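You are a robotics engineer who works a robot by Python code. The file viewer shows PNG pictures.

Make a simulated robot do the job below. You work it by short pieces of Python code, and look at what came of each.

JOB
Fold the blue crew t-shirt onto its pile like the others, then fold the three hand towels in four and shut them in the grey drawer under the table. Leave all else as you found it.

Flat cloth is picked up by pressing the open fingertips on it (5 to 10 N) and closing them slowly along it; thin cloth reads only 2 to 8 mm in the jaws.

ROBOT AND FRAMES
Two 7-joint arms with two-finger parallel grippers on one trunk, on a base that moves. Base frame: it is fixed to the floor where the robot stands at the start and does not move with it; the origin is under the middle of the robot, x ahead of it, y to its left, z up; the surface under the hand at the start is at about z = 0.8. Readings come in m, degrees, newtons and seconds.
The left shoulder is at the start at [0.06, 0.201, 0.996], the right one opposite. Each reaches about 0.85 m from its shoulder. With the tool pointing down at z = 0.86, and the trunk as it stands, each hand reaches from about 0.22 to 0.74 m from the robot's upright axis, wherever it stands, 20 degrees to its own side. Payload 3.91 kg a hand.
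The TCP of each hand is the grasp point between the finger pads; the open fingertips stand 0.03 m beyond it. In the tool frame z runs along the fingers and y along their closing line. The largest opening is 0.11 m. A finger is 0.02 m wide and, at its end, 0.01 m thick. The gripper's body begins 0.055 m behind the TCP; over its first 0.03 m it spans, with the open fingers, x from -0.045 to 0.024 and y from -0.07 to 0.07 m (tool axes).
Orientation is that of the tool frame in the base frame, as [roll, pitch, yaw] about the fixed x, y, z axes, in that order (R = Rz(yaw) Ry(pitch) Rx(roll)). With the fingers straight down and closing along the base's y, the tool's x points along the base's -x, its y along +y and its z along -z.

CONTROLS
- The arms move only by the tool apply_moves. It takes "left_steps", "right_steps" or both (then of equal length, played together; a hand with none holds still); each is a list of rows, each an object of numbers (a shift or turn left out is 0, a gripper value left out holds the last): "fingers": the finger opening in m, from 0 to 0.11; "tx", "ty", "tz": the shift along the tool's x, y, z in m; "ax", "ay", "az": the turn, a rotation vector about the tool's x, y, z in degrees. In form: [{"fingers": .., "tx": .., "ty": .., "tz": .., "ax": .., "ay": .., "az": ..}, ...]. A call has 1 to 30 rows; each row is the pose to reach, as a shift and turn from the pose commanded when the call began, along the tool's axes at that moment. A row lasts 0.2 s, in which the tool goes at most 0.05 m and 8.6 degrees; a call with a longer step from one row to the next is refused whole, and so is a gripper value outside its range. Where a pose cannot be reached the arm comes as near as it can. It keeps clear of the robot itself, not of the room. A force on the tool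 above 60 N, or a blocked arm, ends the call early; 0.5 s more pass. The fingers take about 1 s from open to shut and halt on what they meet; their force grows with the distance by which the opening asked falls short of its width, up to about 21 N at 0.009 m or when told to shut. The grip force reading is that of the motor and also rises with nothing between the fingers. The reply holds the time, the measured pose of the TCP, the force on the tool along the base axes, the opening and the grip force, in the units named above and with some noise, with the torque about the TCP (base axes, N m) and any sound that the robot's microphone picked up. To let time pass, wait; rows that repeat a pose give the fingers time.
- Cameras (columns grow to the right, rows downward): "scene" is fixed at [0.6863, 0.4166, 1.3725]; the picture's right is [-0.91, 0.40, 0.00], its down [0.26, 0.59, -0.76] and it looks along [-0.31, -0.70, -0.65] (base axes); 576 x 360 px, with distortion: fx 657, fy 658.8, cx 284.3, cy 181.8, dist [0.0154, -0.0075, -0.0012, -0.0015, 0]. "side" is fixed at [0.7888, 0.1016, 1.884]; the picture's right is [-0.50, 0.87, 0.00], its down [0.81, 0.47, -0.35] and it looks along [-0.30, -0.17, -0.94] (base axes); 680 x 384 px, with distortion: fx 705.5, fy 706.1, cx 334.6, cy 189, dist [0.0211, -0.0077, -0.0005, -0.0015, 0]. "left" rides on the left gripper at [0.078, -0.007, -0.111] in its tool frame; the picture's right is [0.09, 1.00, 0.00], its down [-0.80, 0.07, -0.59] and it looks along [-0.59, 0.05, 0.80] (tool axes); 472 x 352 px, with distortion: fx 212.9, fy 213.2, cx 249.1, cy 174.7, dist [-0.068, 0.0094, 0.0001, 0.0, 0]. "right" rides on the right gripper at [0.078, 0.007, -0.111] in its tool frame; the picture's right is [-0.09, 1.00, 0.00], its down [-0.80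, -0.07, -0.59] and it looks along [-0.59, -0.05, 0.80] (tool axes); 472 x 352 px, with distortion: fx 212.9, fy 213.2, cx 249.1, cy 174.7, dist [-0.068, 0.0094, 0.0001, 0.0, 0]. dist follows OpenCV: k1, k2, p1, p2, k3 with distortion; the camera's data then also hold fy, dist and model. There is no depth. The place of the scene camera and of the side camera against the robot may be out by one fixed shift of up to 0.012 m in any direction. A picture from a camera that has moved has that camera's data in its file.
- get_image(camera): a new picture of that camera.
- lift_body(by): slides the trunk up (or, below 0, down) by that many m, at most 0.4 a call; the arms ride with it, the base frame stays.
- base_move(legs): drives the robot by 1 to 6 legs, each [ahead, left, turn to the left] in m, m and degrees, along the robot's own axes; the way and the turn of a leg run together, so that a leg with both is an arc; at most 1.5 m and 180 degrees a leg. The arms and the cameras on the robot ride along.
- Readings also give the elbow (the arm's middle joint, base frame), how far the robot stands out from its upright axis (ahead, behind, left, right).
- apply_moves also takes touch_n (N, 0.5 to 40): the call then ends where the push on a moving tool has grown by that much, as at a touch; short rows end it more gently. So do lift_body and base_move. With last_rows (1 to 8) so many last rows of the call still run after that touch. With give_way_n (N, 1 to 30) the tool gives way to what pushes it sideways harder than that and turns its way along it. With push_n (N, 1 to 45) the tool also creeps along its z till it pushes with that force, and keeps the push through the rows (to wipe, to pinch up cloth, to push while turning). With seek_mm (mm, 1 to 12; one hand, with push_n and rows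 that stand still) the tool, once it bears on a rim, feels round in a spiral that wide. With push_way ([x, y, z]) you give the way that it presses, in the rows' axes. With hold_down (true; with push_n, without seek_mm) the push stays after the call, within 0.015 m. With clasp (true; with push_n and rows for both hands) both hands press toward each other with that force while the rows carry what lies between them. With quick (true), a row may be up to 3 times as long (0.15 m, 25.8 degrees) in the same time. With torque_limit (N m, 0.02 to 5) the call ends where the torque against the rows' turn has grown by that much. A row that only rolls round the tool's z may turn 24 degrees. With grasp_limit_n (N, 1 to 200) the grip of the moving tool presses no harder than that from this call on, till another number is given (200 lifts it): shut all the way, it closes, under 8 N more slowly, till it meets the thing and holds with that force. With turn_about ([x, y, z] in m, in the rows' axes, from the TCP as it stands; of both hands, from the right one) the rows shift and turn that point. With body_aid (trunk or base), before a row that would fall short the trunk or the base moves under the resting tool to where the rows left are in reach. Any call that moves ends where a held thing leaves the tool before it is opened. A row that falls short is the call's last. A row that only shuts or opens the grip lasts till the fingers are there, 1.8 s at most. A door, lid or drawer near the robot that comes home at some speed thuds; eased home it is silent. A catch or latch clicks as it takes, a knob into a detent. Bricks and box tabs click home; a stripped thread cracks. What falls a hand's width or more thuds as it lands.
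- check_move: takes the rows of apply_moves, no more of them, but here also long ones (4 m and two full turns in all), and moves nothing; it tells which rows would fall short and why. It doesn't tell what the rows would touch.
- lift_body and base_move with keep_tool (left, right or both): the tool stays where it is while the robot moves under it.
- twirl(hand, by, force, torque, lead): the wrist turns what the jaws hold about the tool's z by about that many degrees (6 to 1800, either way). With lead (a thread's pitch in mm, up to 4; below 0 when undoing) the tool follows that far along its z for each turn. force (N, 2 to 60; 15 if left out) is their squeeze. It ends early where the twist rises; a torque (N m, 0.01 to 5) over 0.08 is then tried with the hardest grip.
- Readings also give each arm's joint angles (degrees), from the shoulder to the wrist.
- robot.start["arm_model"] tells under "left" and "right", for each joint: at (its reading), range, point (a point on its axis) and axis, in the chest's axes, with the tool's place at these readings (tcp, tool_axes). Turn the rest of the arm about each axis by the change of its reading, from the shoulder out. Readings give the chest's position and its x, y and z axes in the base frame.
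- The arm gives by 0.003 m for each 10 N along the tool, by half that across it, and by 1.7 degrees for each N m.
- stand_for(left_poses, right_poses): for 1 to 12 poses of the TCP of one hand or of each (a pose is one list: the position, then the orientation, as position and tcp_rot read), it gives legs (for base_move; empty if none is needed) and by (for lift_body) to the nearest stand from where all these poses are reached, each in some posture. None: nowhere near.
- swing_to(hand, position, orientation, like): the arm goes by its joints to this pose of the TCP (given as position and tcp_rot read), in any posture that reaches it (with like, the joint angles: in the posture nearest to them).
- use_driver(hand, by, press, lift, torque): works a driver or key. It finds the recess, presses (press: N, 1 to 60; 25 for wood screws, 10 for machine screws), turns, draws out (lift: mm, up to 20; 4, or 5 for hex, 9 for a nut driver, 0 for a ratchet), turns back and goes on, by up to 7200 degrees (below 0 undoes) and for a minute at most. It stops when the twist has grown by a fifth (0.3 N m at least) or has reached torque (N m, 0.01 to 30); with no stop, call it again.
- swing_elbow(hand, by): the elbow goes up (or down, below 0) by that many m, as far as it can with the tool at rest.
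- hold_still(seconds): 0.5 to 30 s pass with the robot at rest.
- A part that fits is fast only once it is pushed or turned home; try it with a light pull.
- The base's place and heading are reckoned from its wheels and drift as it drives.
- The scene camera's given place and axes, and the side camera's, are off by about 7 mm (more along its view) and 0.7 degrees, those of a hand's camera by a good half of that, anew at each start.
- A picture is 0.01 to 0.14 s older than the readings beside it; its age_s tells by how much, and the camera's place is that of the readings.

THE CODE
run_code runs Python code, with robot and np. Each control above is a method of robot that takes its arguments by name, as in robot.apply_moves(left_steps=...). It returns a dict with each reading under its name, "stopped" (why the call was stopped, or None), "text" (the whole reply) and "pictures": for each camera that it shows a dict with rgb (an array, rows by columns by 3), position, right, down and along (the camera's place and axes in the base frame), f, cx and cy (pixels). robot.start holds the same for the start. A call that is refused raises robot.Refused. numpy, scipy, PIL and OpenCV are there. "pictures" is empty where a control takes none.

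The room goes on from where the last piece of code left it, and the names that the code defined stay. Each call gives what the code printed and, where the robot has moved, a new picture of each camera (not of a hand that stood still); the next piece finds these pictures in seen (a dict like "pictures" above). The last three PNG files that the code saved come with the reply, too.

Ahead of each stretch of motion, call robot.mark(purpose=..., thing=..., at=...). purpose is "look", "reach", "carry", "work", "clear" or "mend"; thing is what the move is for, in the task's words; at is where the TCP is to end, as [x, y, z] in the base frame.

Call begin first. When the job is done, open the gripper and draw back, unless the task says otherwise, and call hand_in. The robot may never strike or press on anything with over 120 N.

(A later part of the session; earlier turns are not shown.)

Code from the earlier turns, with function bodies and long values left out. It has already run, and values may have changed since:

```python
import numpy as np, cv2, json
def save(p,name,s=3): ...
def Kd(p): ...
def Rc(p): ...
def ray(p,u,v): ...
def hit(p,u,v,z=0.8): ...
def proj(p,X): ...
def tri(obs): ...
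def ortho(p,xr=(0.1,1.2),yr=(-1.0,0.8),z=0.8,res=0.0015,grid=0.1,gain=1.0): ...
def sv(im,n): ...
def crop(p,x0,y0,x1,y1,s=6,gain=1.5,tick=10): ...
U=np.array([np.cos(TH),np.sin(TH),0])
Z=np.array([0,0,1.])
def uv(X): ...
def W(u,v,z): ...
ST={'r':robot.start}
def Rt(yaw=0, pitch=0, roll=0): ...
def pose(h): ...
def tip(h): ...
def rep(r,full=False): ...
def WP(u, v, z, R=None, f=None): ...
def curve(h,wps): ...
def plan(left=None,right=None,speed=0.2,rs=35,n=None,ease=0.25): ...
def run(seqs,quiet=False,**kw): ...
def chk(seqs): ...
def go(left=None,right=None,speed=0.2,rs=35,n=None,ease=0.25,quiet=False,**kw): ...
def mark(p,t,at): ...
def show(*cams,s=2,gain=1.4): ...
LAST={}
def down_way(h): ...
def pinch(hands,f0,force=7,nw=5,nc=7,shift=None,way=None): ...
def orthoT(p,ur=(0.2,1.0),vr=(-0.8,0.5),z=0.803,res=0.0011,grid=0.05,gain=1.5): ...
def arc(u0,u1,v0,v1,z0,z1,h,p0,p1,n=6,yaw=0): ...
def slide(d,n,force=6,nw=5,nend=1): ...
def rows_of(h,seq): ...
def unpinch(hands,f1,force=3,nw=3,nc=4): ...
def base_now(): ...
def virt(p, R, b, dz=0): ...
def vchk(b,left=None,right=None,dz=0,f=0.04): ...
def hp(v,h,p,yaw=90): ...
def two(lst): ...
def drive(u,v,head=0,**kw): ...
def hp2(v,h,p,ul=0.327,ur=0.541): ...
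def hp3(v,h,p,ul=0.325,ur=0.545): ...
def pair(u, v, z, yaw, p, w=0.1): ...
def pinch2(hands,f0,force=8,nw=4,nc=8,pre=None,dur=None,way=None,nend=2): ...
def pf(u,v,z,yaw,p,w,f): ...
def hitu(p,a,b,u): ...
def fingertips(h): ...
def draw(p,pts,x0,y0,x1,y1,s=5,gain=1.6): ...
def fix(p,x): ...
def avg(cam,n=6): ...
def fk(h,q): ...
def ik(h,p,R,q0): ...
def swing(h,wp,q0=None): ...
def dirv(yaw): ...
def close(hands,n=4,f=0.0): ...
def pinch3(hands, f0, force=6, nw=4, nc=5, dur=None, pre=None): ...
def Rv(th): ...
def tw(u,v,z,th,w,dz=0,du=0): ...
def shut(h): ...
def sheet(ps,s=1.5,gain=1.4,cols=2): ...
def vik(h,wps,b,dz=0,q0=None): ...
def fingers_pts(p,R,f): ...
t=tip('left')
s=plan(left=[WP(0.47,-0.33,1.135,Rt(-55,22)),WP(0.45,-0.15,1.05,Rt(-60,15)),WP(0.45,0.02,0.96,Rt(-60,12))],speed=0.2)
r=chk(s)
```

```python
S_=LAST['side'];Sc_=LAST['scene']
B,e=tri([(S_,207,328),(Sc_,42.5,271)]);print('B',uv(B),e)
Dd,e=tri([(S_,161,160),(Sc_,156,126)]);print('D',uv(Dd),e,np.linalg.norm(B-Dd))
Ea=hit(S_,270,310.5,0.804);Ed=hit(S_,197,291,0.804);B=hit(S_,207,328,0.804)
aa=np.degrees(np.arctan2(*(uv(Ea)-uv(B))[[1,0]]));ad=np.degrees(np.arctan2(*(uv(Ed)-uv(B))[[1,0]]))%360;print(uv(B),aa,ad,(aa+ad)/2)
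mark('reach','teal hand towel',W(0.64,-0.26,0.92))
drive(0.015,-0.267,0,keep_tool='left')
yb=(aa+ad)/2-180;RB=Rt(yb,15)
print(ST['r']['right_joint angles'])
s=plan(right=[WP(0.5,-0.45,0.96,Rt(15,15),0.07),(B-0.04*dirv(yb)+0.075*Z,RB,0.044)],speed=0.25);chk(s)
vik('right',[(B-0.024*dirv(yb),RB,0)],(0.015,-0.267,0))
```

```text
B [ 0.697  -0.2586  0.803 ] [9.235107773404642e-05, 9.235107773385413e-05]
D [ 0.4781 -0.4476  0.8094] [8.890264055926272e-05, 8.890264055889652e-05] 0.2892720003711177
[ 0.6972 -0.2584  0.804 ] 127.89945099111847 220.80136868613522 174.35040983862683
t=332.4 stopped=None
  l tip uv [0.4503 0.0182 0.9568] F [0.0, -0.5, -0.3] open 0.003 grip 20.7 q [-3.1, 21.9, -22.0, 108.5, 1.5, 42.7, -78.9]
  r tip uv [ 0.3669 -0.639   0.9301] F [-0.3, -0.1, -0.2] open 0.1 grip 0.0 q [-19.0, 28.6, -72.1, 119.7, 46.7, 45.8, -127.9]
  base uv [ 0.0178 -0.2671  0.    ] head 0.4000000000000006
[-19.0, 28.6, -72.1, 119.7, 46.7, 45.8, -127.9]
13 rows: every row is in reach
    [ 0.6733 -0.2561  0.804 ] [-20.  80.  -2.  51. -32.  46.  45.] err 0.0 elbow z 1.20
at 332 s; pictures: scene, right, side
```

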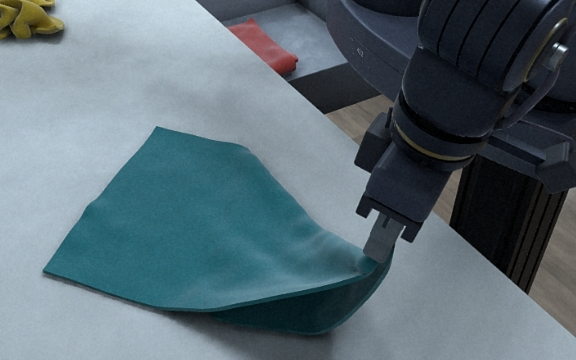

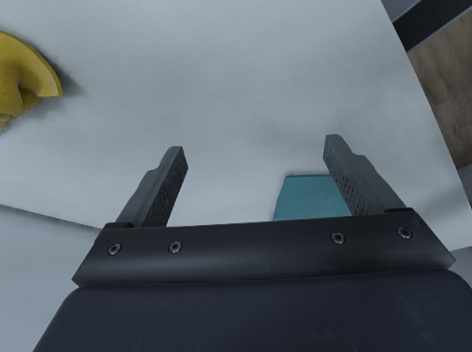

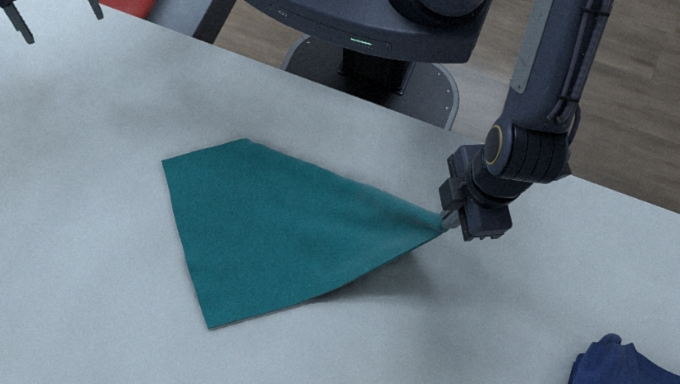

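```python
YEL3=seen['right']
swing('right',(B-0.04*dirv(yb)+0.085*Z,RB,None),q0=[-20,60,0,70,-30,50,40])
show('right','side',gain=1.3)
sv(orthoT(LAST['right'],(0.58,0.76),(-0.36,-0.16),0.803,0.00025,0.02,1.4),'c.png')
```

```text
like [-22.  68.  -1.  60. -33.  50.  46.] 0.0007363993348001266
t=336.5 stopped=None
  l tip uv [0.4501 0.0191 0.9566] F [0.1, -0.4, -0.2] open 0.003 grip 21.2 q [-3.1, 21.7, -22.1, 108.7, 1.5, 42.6, -78.9]
  r tip uv [ 0.6574 -0.2539  0.8887] F [-0.2, -0.4, -0.3] open 0.1 grip 0.1 q [-22.0, 67.7, 0.0, 60.4, -33.5, 50.1, 46.6]
at 337 s; pictures: scene, right, side, a.png, b.png, c.png
```

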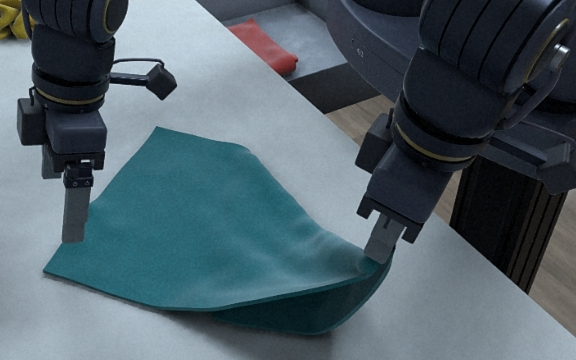

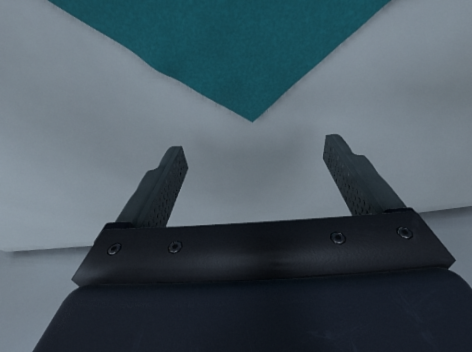

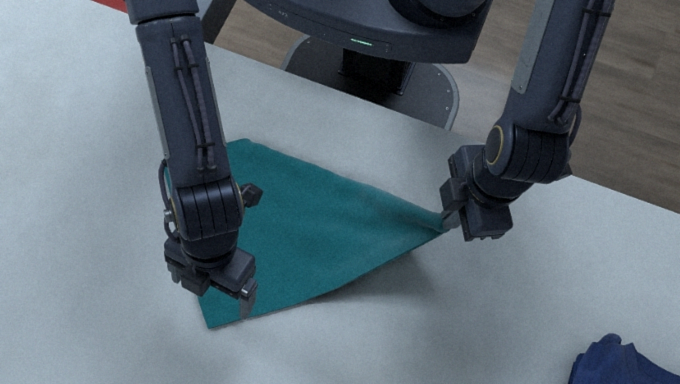

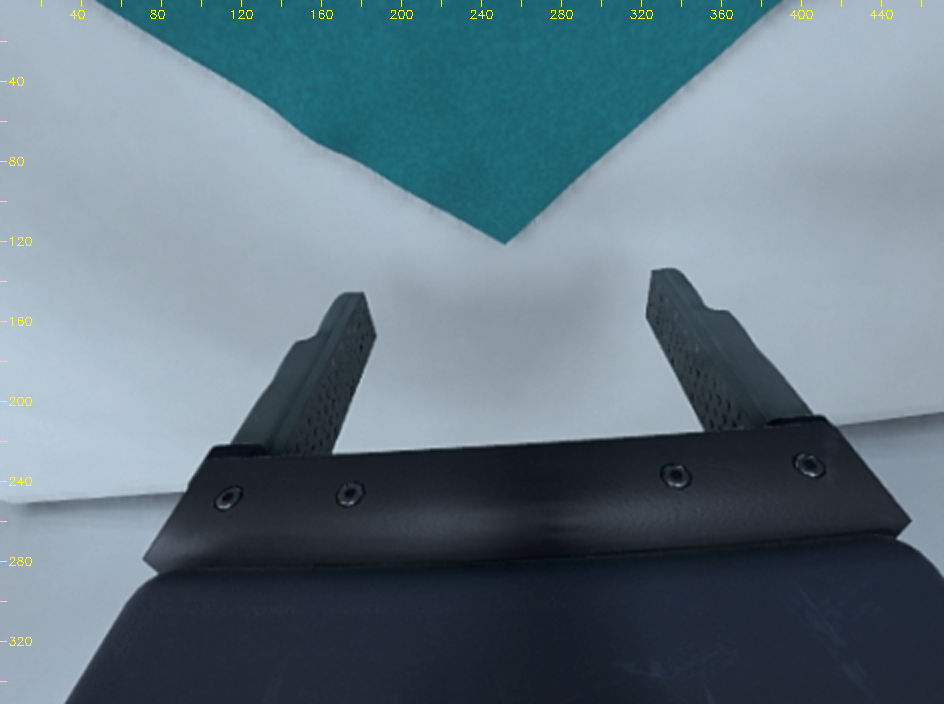

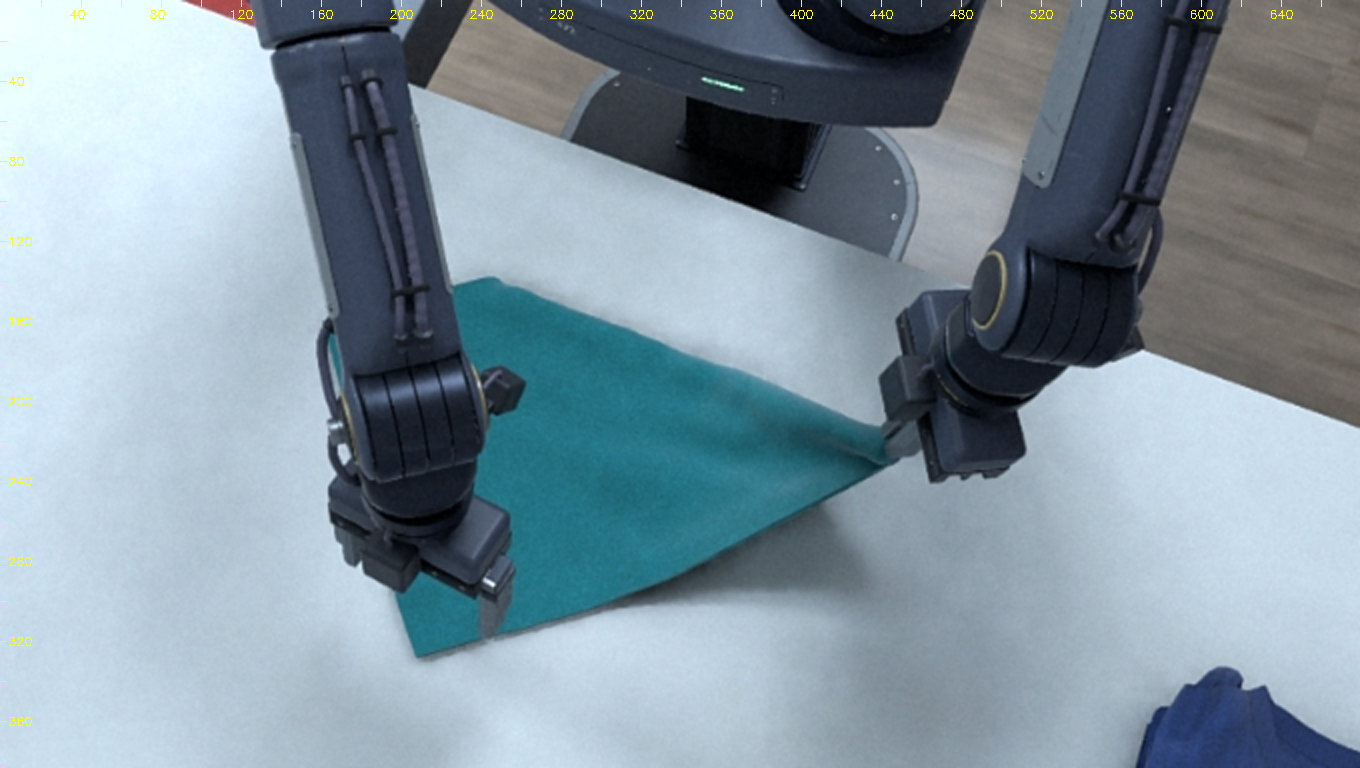

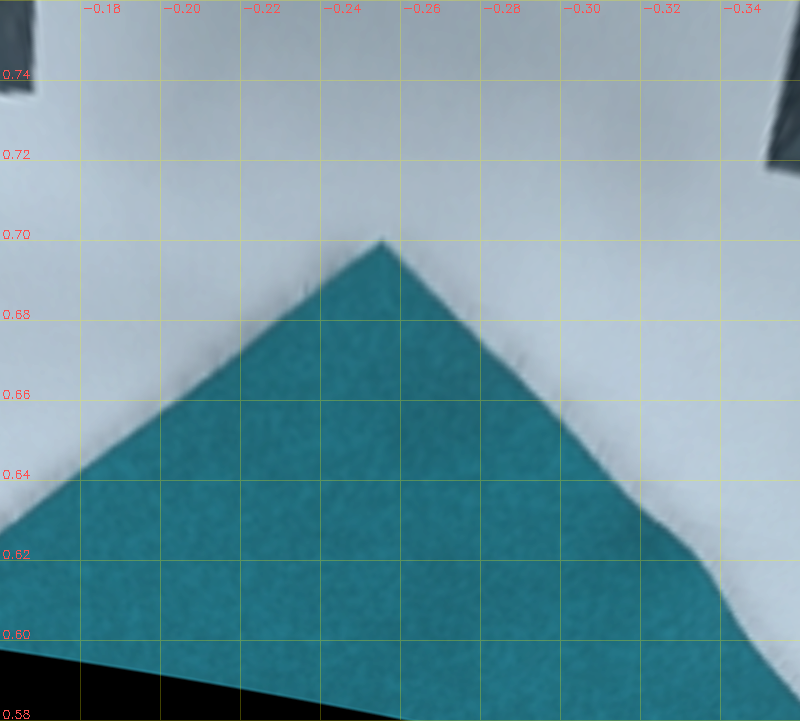

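```python
B=hit(LAST['right'],252,121.5,0.8045);p=B-0.018*dirv(yb);p[2]=0.812;print(uv(B))
mark('reach','teal hand towel',p-0.03*RB[:,2])
go(right=[(p,RB,0.04)],speed=0.12)
mark('work','teal hand towel',p-0.03*RB[:,2])
pinch3(['right'],0.04,force=6,nw=3,nc=4)
show('right','scene',gain=1.4)
```

```text
[ 0.6982 -0.2551  0.8045]
t=337.9 stopped=None
  l tip uv [0.4499 0.0191 0.9566] F [0.1, -0.3, -0.5] open 0.003 grip 21.3 q [-3.1, 21.7, -22.1, 108.7, 1.5, 42.6, -78.9]
  r tip uv [ 0.6797 -0.2539  0.812 ] F [0.1, -0.4, -0.4] open 0.04 grip 0.2 q [-19.2, 79.0, -1.1, 51.2, -33.7, 46.8, 45.1]
   right joints allow a turn about the tool's z of: [150.0, -230.0]
t=345.3 stopped=None
  l tip uv [0.4499 0.0191 0.9567] F [0.1, -0.3, -0.4] open 0.003 grip 20.8 q [-3.1, 21.8, -22.1, 108.6, 1.5, 42.7, -78.9]
  r tip uv [ 0.6805 -0.2529  0.8062] F [0.0, 0.0, 6.7] open 0.0 grip 2.4 q [-19.3, 79.8, -1.6, 51.0, -33.8, 45.8, 45.6]
   right joints allow a turn about the tool's z of: [150.0, -230.0]
at 345 s; pictures: scene, right, side, a.png, b.png
```

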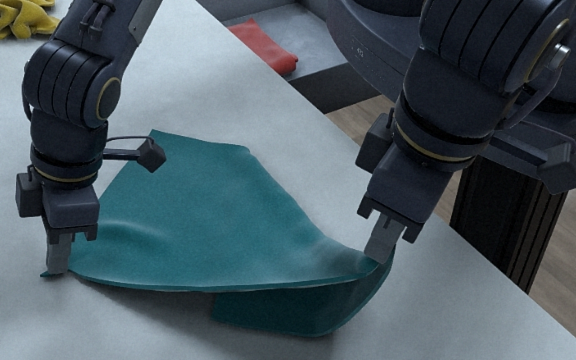

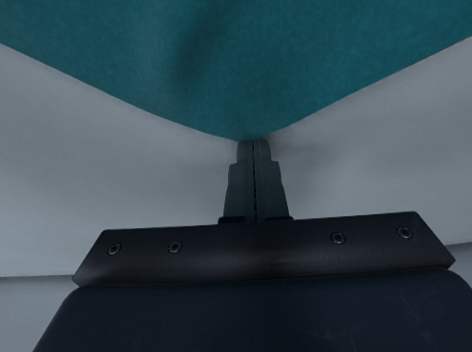

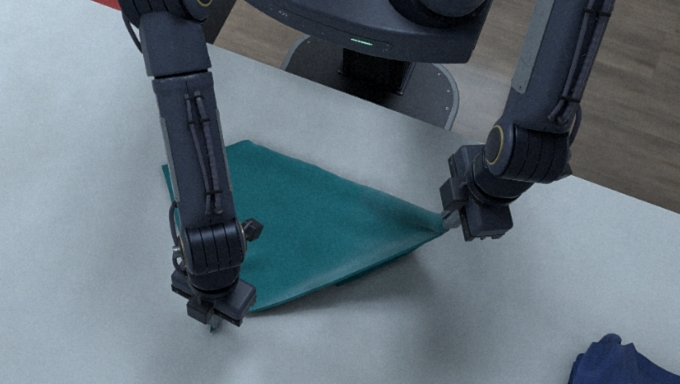

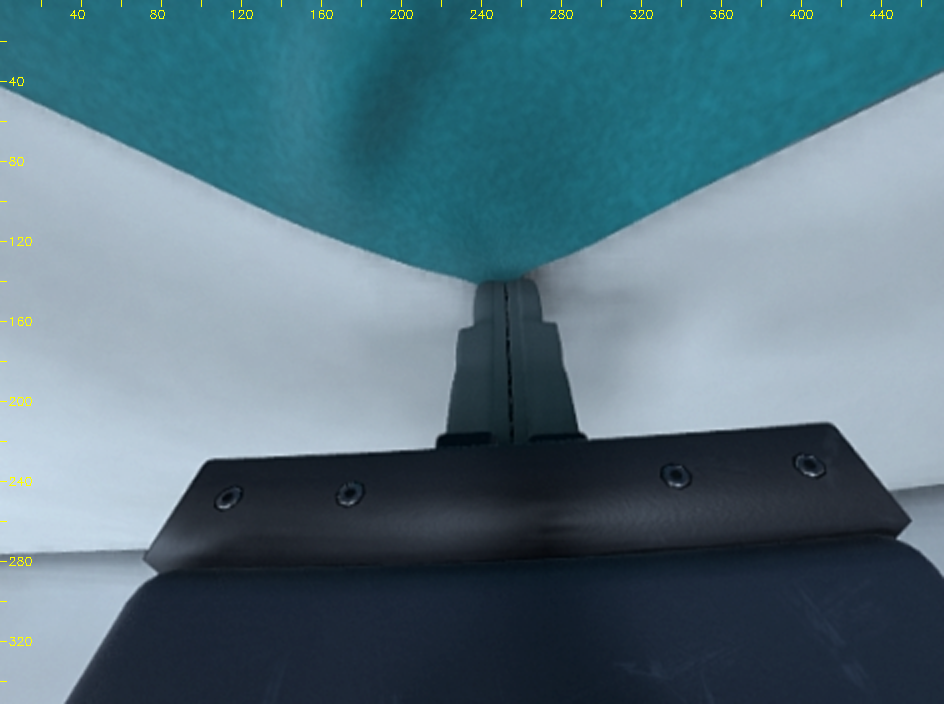

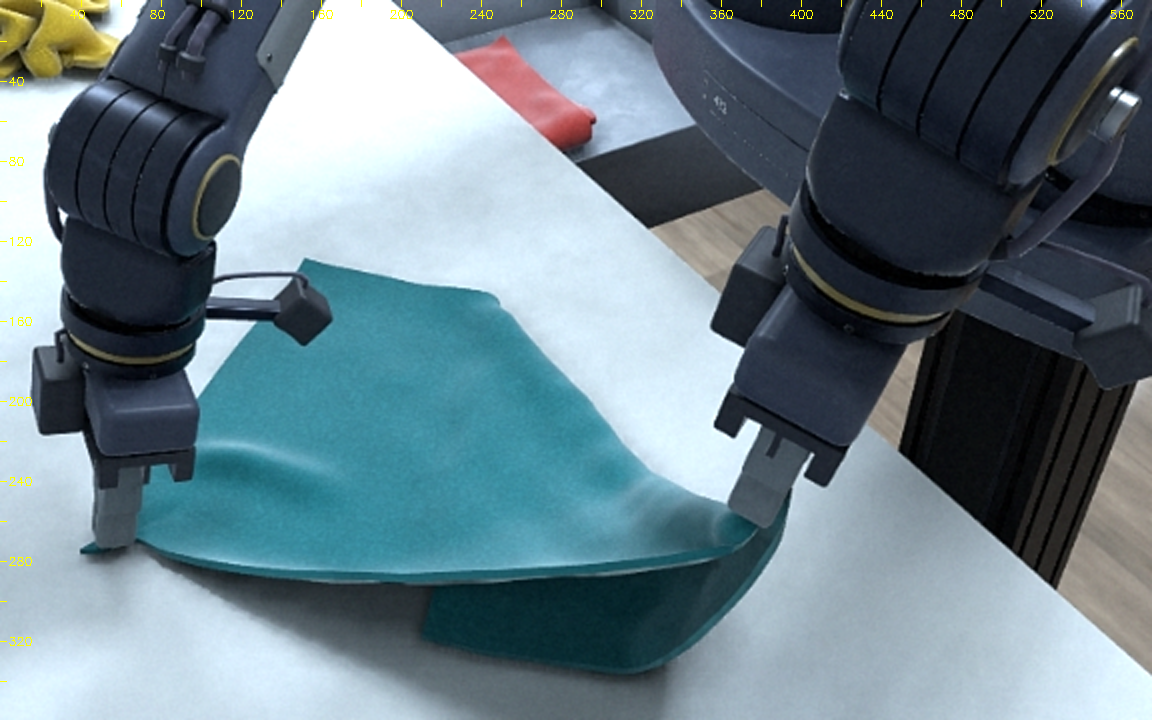

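```python
mark('mend','teal hand towel',W(0.67,-0.25,0.86))
t=tip('right')
s=plan(right=[(t+0.012*Z,None,0.004),(t+0.035*Z-0.004*U,Rt(38,12,4),0.04)],left=[WP(0.455,0.012,0.95),WP(0.47,-0.012,0.93)],speed=0.1);r=chk(s)
if 'short' not in r['text']: run(s)
show('right','scene',gain=1.4)
sv(orthoT(LAST['right'],(0.6,0.76),(-0.36,-0.16),0.804,0.00025,0.02,1.4),'c.png')
```

```text
8 rows: every row is in reach
t=347.3 stopped=None
  l tip uv [ 0.471  -0.0123  0.9302] F [-0.2, -0.2, 0.0] open 0.003 grip 21.0 q [-4.9, 28.0, -20.3, 107.5, 2.8, 38.1, -75.6]
  r tip uv [ 0.6756 -0.2536  0.8401] F [-0.2, -0.4, -0.2] open 0.04 grip 0.0 q [-8.4, 76.9, 16.2, 47.7, -33.0, 55.4, -7.9]
   left joints allow a turn about the tool's z of: [150.0, -300.0] | right joints allow a turn about the tool's z of: [200.0, -170.0]
at 347 s; pictures: scene, right, left, side, a.png, b.png, c.png
```

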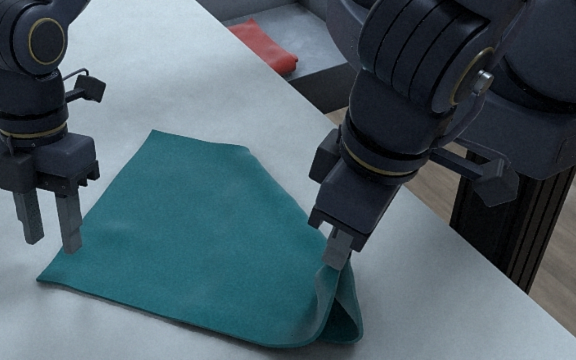

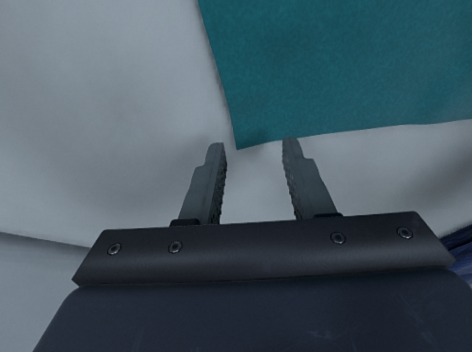

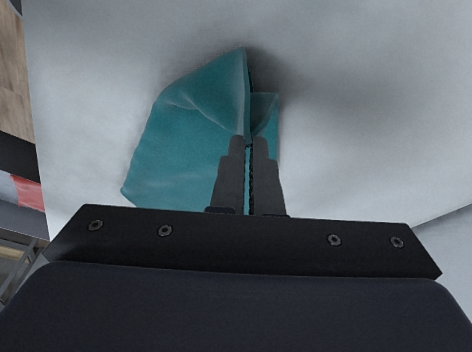

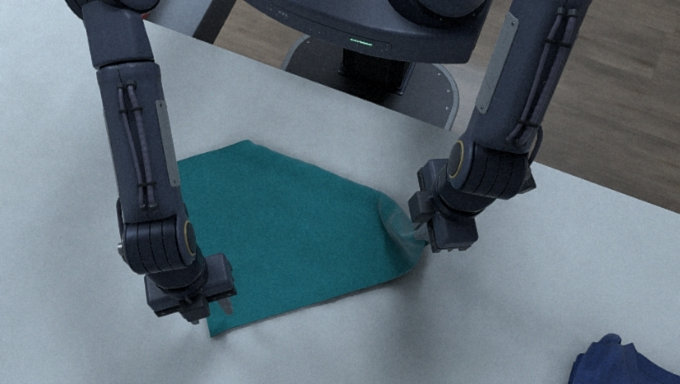

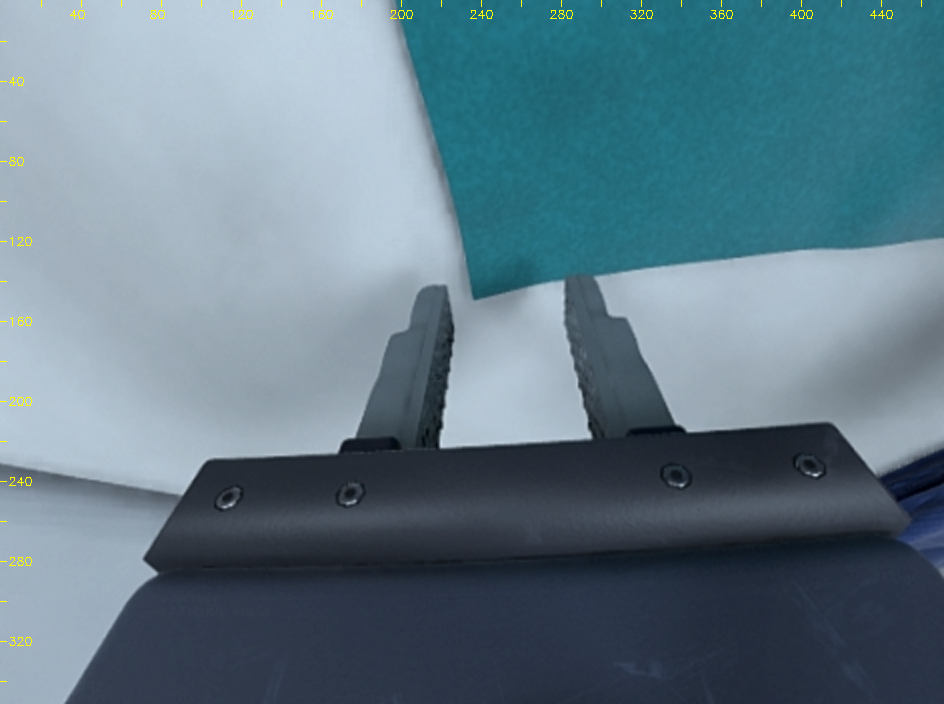

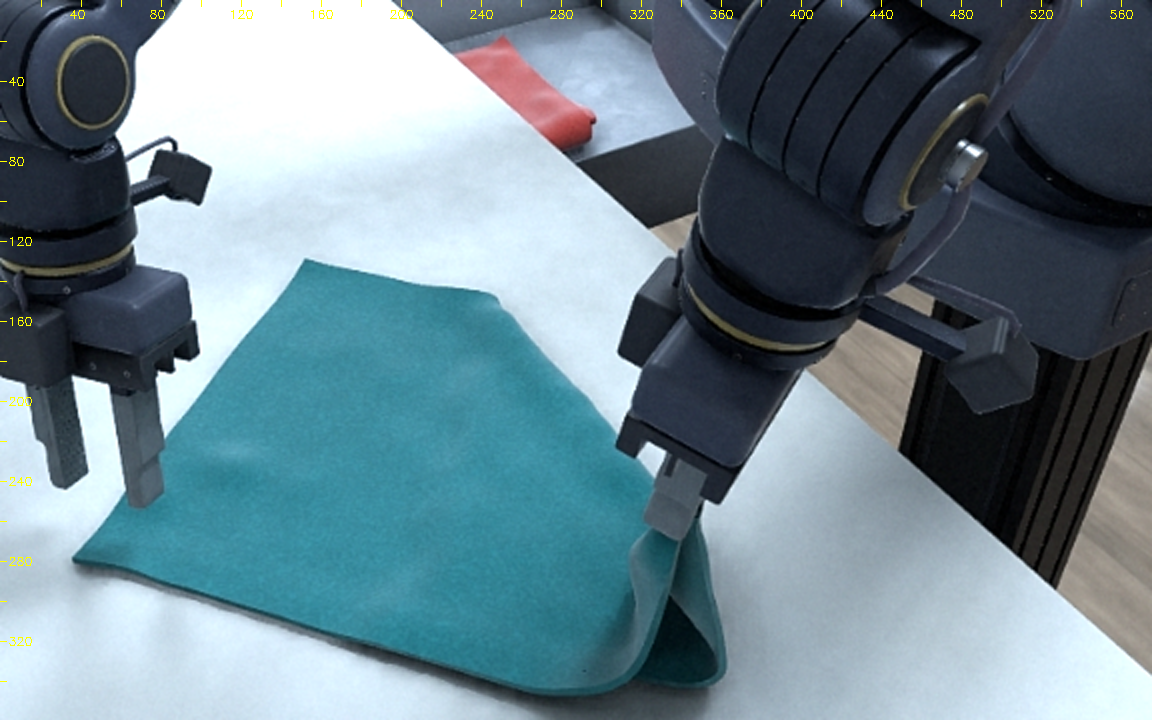

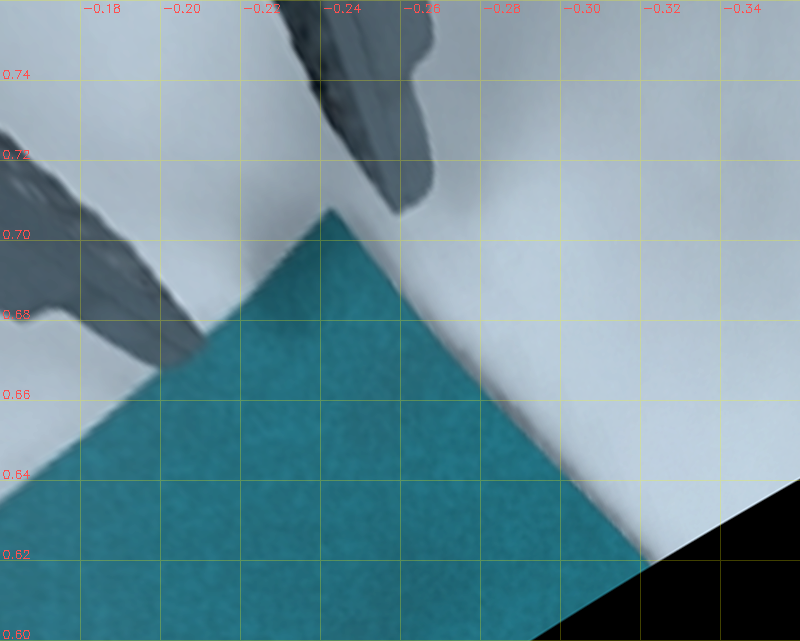

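```python
B,e=tri([(LAST['right'],236,149),(LAST['scene'],36.5,280)]);print(uv(B),e)
B=hit(LAST['right'],236,149,0.806);RB=Rt(40,12,4)
p=B+0.015*dirv(220)+0.002*dirv(130);p[2]=0.812
mark('mend','teal hand towel',p-0.03*RB[:,2])
go(right=[(p,RB,None)],speed=0.1)
pinch3(['right'],0.04,force=6,nw=3,nc=4)
show('right','scene',gain=1.4)
```

```text
[ 0.7063 -0.2448  0.8066] [0.00044433869562684493, 0.00044433869562686873]
t=348.2 stopped=None
  l tip uv [ 0.4707 -0.0122  0.9302] F [0.1, -0.3, -0.2] open 0.003 grip 21.3 q [-4.9, 28.0, -20.3, 107.6, 2.8, 38.1, -75.6]
  r tip uv [ 0.6933 -0.2523  0.8119] F [-0.3, -0.3, 0.0] open 0.04 grip 0.0 q [-7.8, 83.7, 17.2, 38.0, -32.6, 57.6, -14.1]
   right joints allow a turn about the tool's z of: [200.0, -160.0]
t=351.1 stopped=None
  l tip uv [ 0.4701 -0.0127  0.9301] F [-0.1, -0.2, -0.3] open 0.003 grip 20.8 q [-4.9, 28.0, -20.3, 107.6, 2.8, 38.0, -75.5]
  r tip uv [ 0.6937 -0.2539  0.8057] F [0.9, -1.2, 7.5] open 0.0067 grip 17.5 q [-7.5, 84.4, 17.1, 37.6, -32.4, 57.1, -14.3]
   right joints allow a turn about the tool's z of: [200.0, -160.0]
at 351 s; pictures: scene, right, side, a.png, b.png
```

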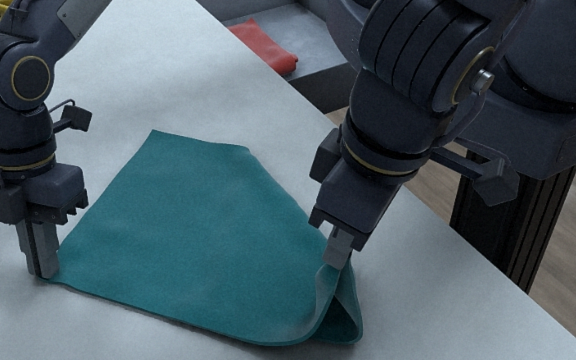

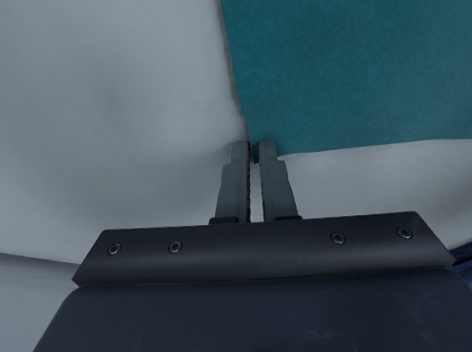

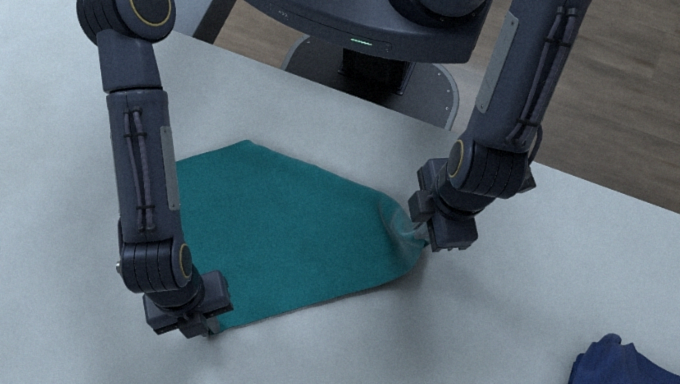

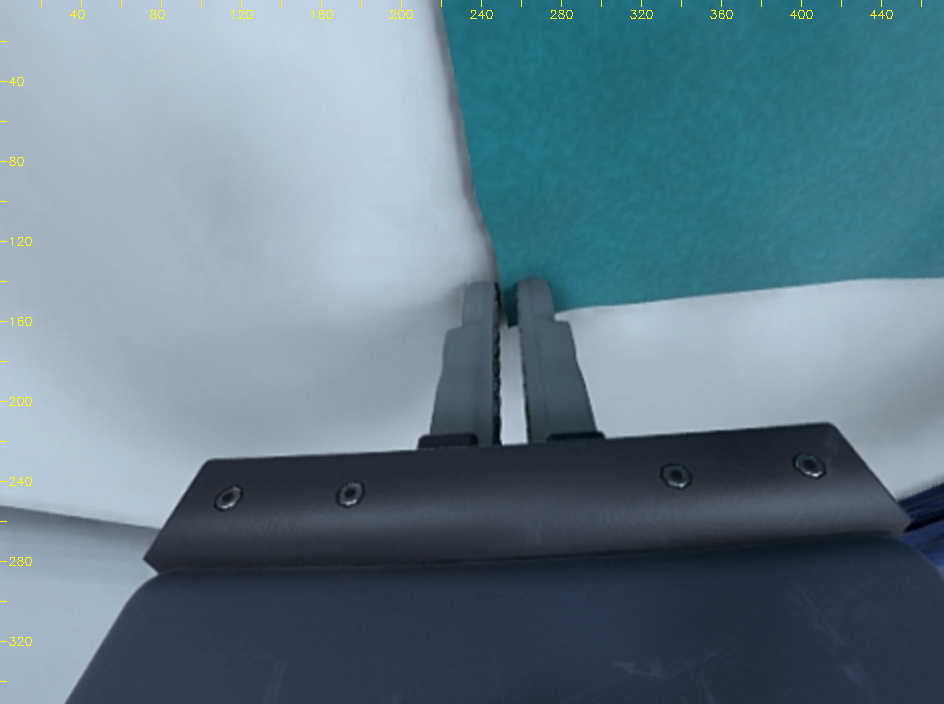

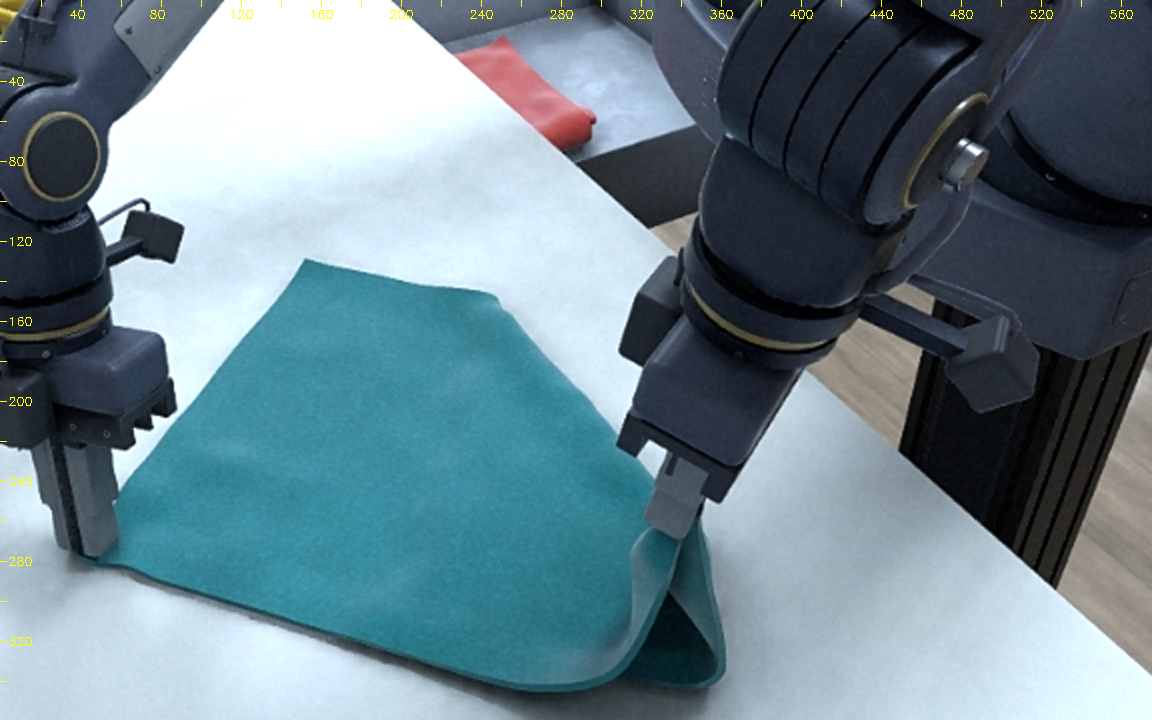

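```python
t=tip('right')
go(right=[(t+0.022*Z,None,None)],speed=0.06)
show('right','scene',gain=1.4)
sv(orthoT(LAST['right'],(0.6,0.76),(-0.36,-0.16),0.804,0.00025,0.02,1.4),'c.png')
```

```text
t=352.3 stopped=None
  l tip uv [ 0.4702 -0.0126  0.9303] F [-0.2, -0.3, -0.3] open 0.003 grip 21.5 q [-5.0, 27.9, -20.3, 107.7, 2.8, 38.0, -75.5]
  r tip uv [ 0.6924 -0.2536  0.8264] F [-0.3, -0.3, -0.5] open 0.0027 grip 20.7 q [-8.1, 81.9, 17.1, 39.0, -32.0, 58.6, -13.8]
   right joints allow a turn about the tool's z of: [200.0, -160.0]
at 352 s; pictures: scene, right, side, a.png, b.png, c.png
```

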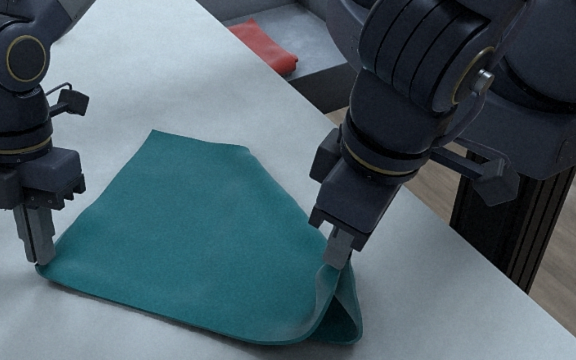

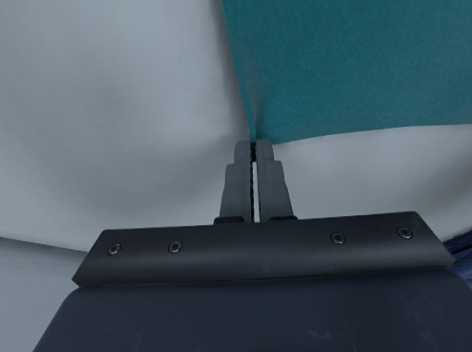

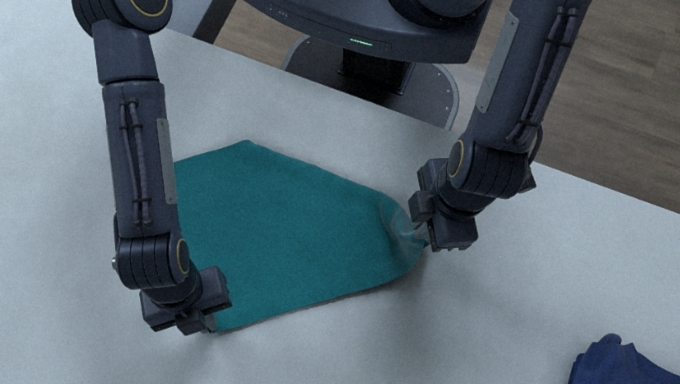

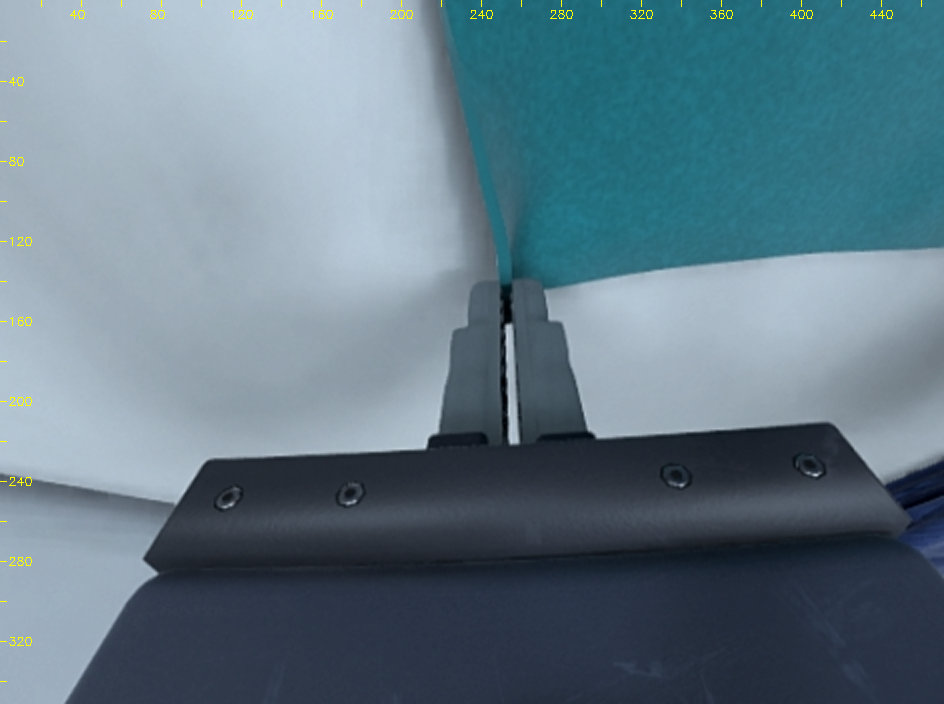

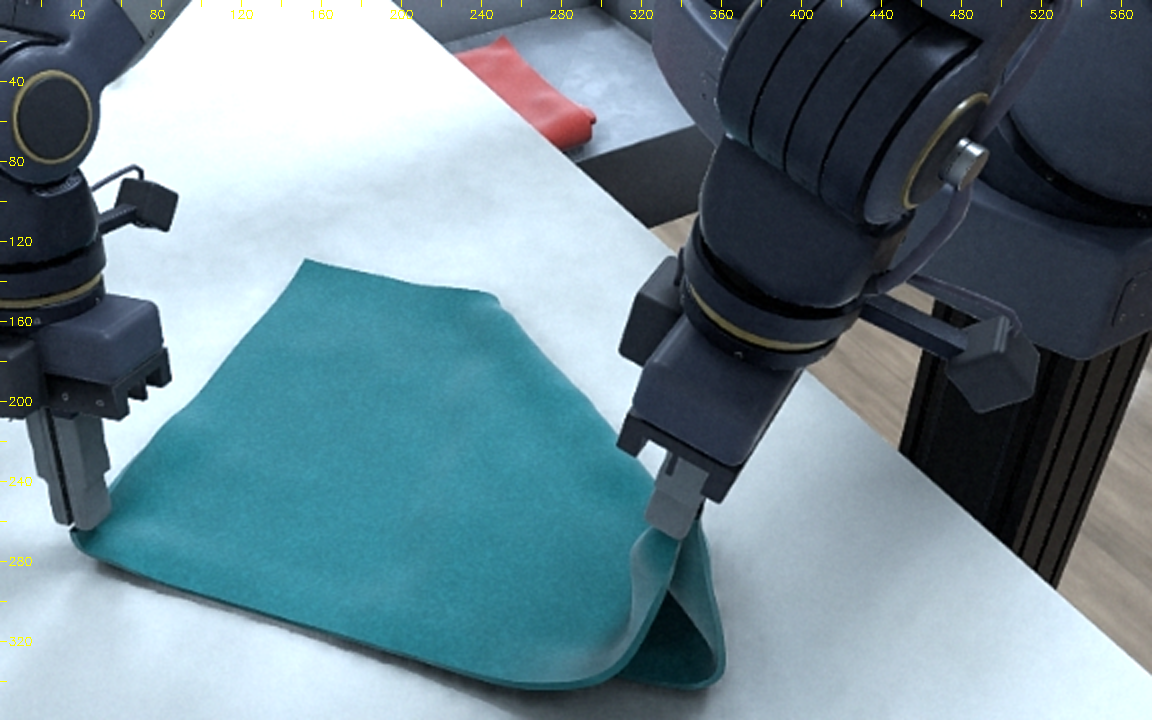

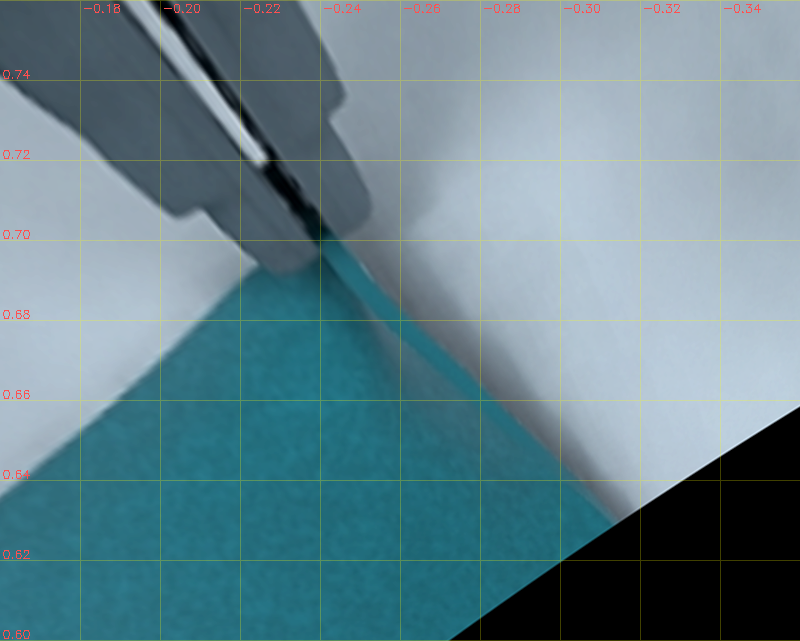

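```python
G={'left':Rt(-70,18),'right':Rt(5,5,20)}
mark('work','teal hand towel',W(0.62,-0.265,1.15))
s=plan(**two([(WP(0.5,-0.02,1.0,Rt(-62,15)),WP(0.685,-0.29,0.93,Rt(30,16,8))),(WP(0.56,-0.05,1.09,Rv(10)@G['left']),WP(0.655,-0.39,1.07,Rv(15)@Rt(15,8,15))),tw(0.62,-0.265,1.13,20,0.192)]),speed=0.14);r=chk(s)
if 'short' not in r['text']: run(s)
show('side','scene','right',gain=1.3)
```

```text
16 rows: every row is in reach
t=356.7 stopped=None
  l tip uv [ 0.6195 -0.0728  1.13  ] F [-0.4, -0.2, -0.8] open 0.003 grip 21.0 q [-10.5, 24.4, -11.3, 79.9, 3.9, 50.8, -78.5]
  r tip uv [ 0.6186 -0.4581  1.1291] F [-0.1, 0.0, -0.7] open 0.0027 grip 21.4 q [14.8, 26.8, 24.0, 77.5, -12.8, 55.5, -2.0]
   left joints allow a turn about the tool's z of: [110.0, -280.0] | right joints allow a turn about the tool's z of: [190.0, -190.0]
at 359 s; pictures: scene, right, left, side, a.png, b.png, c.png
```

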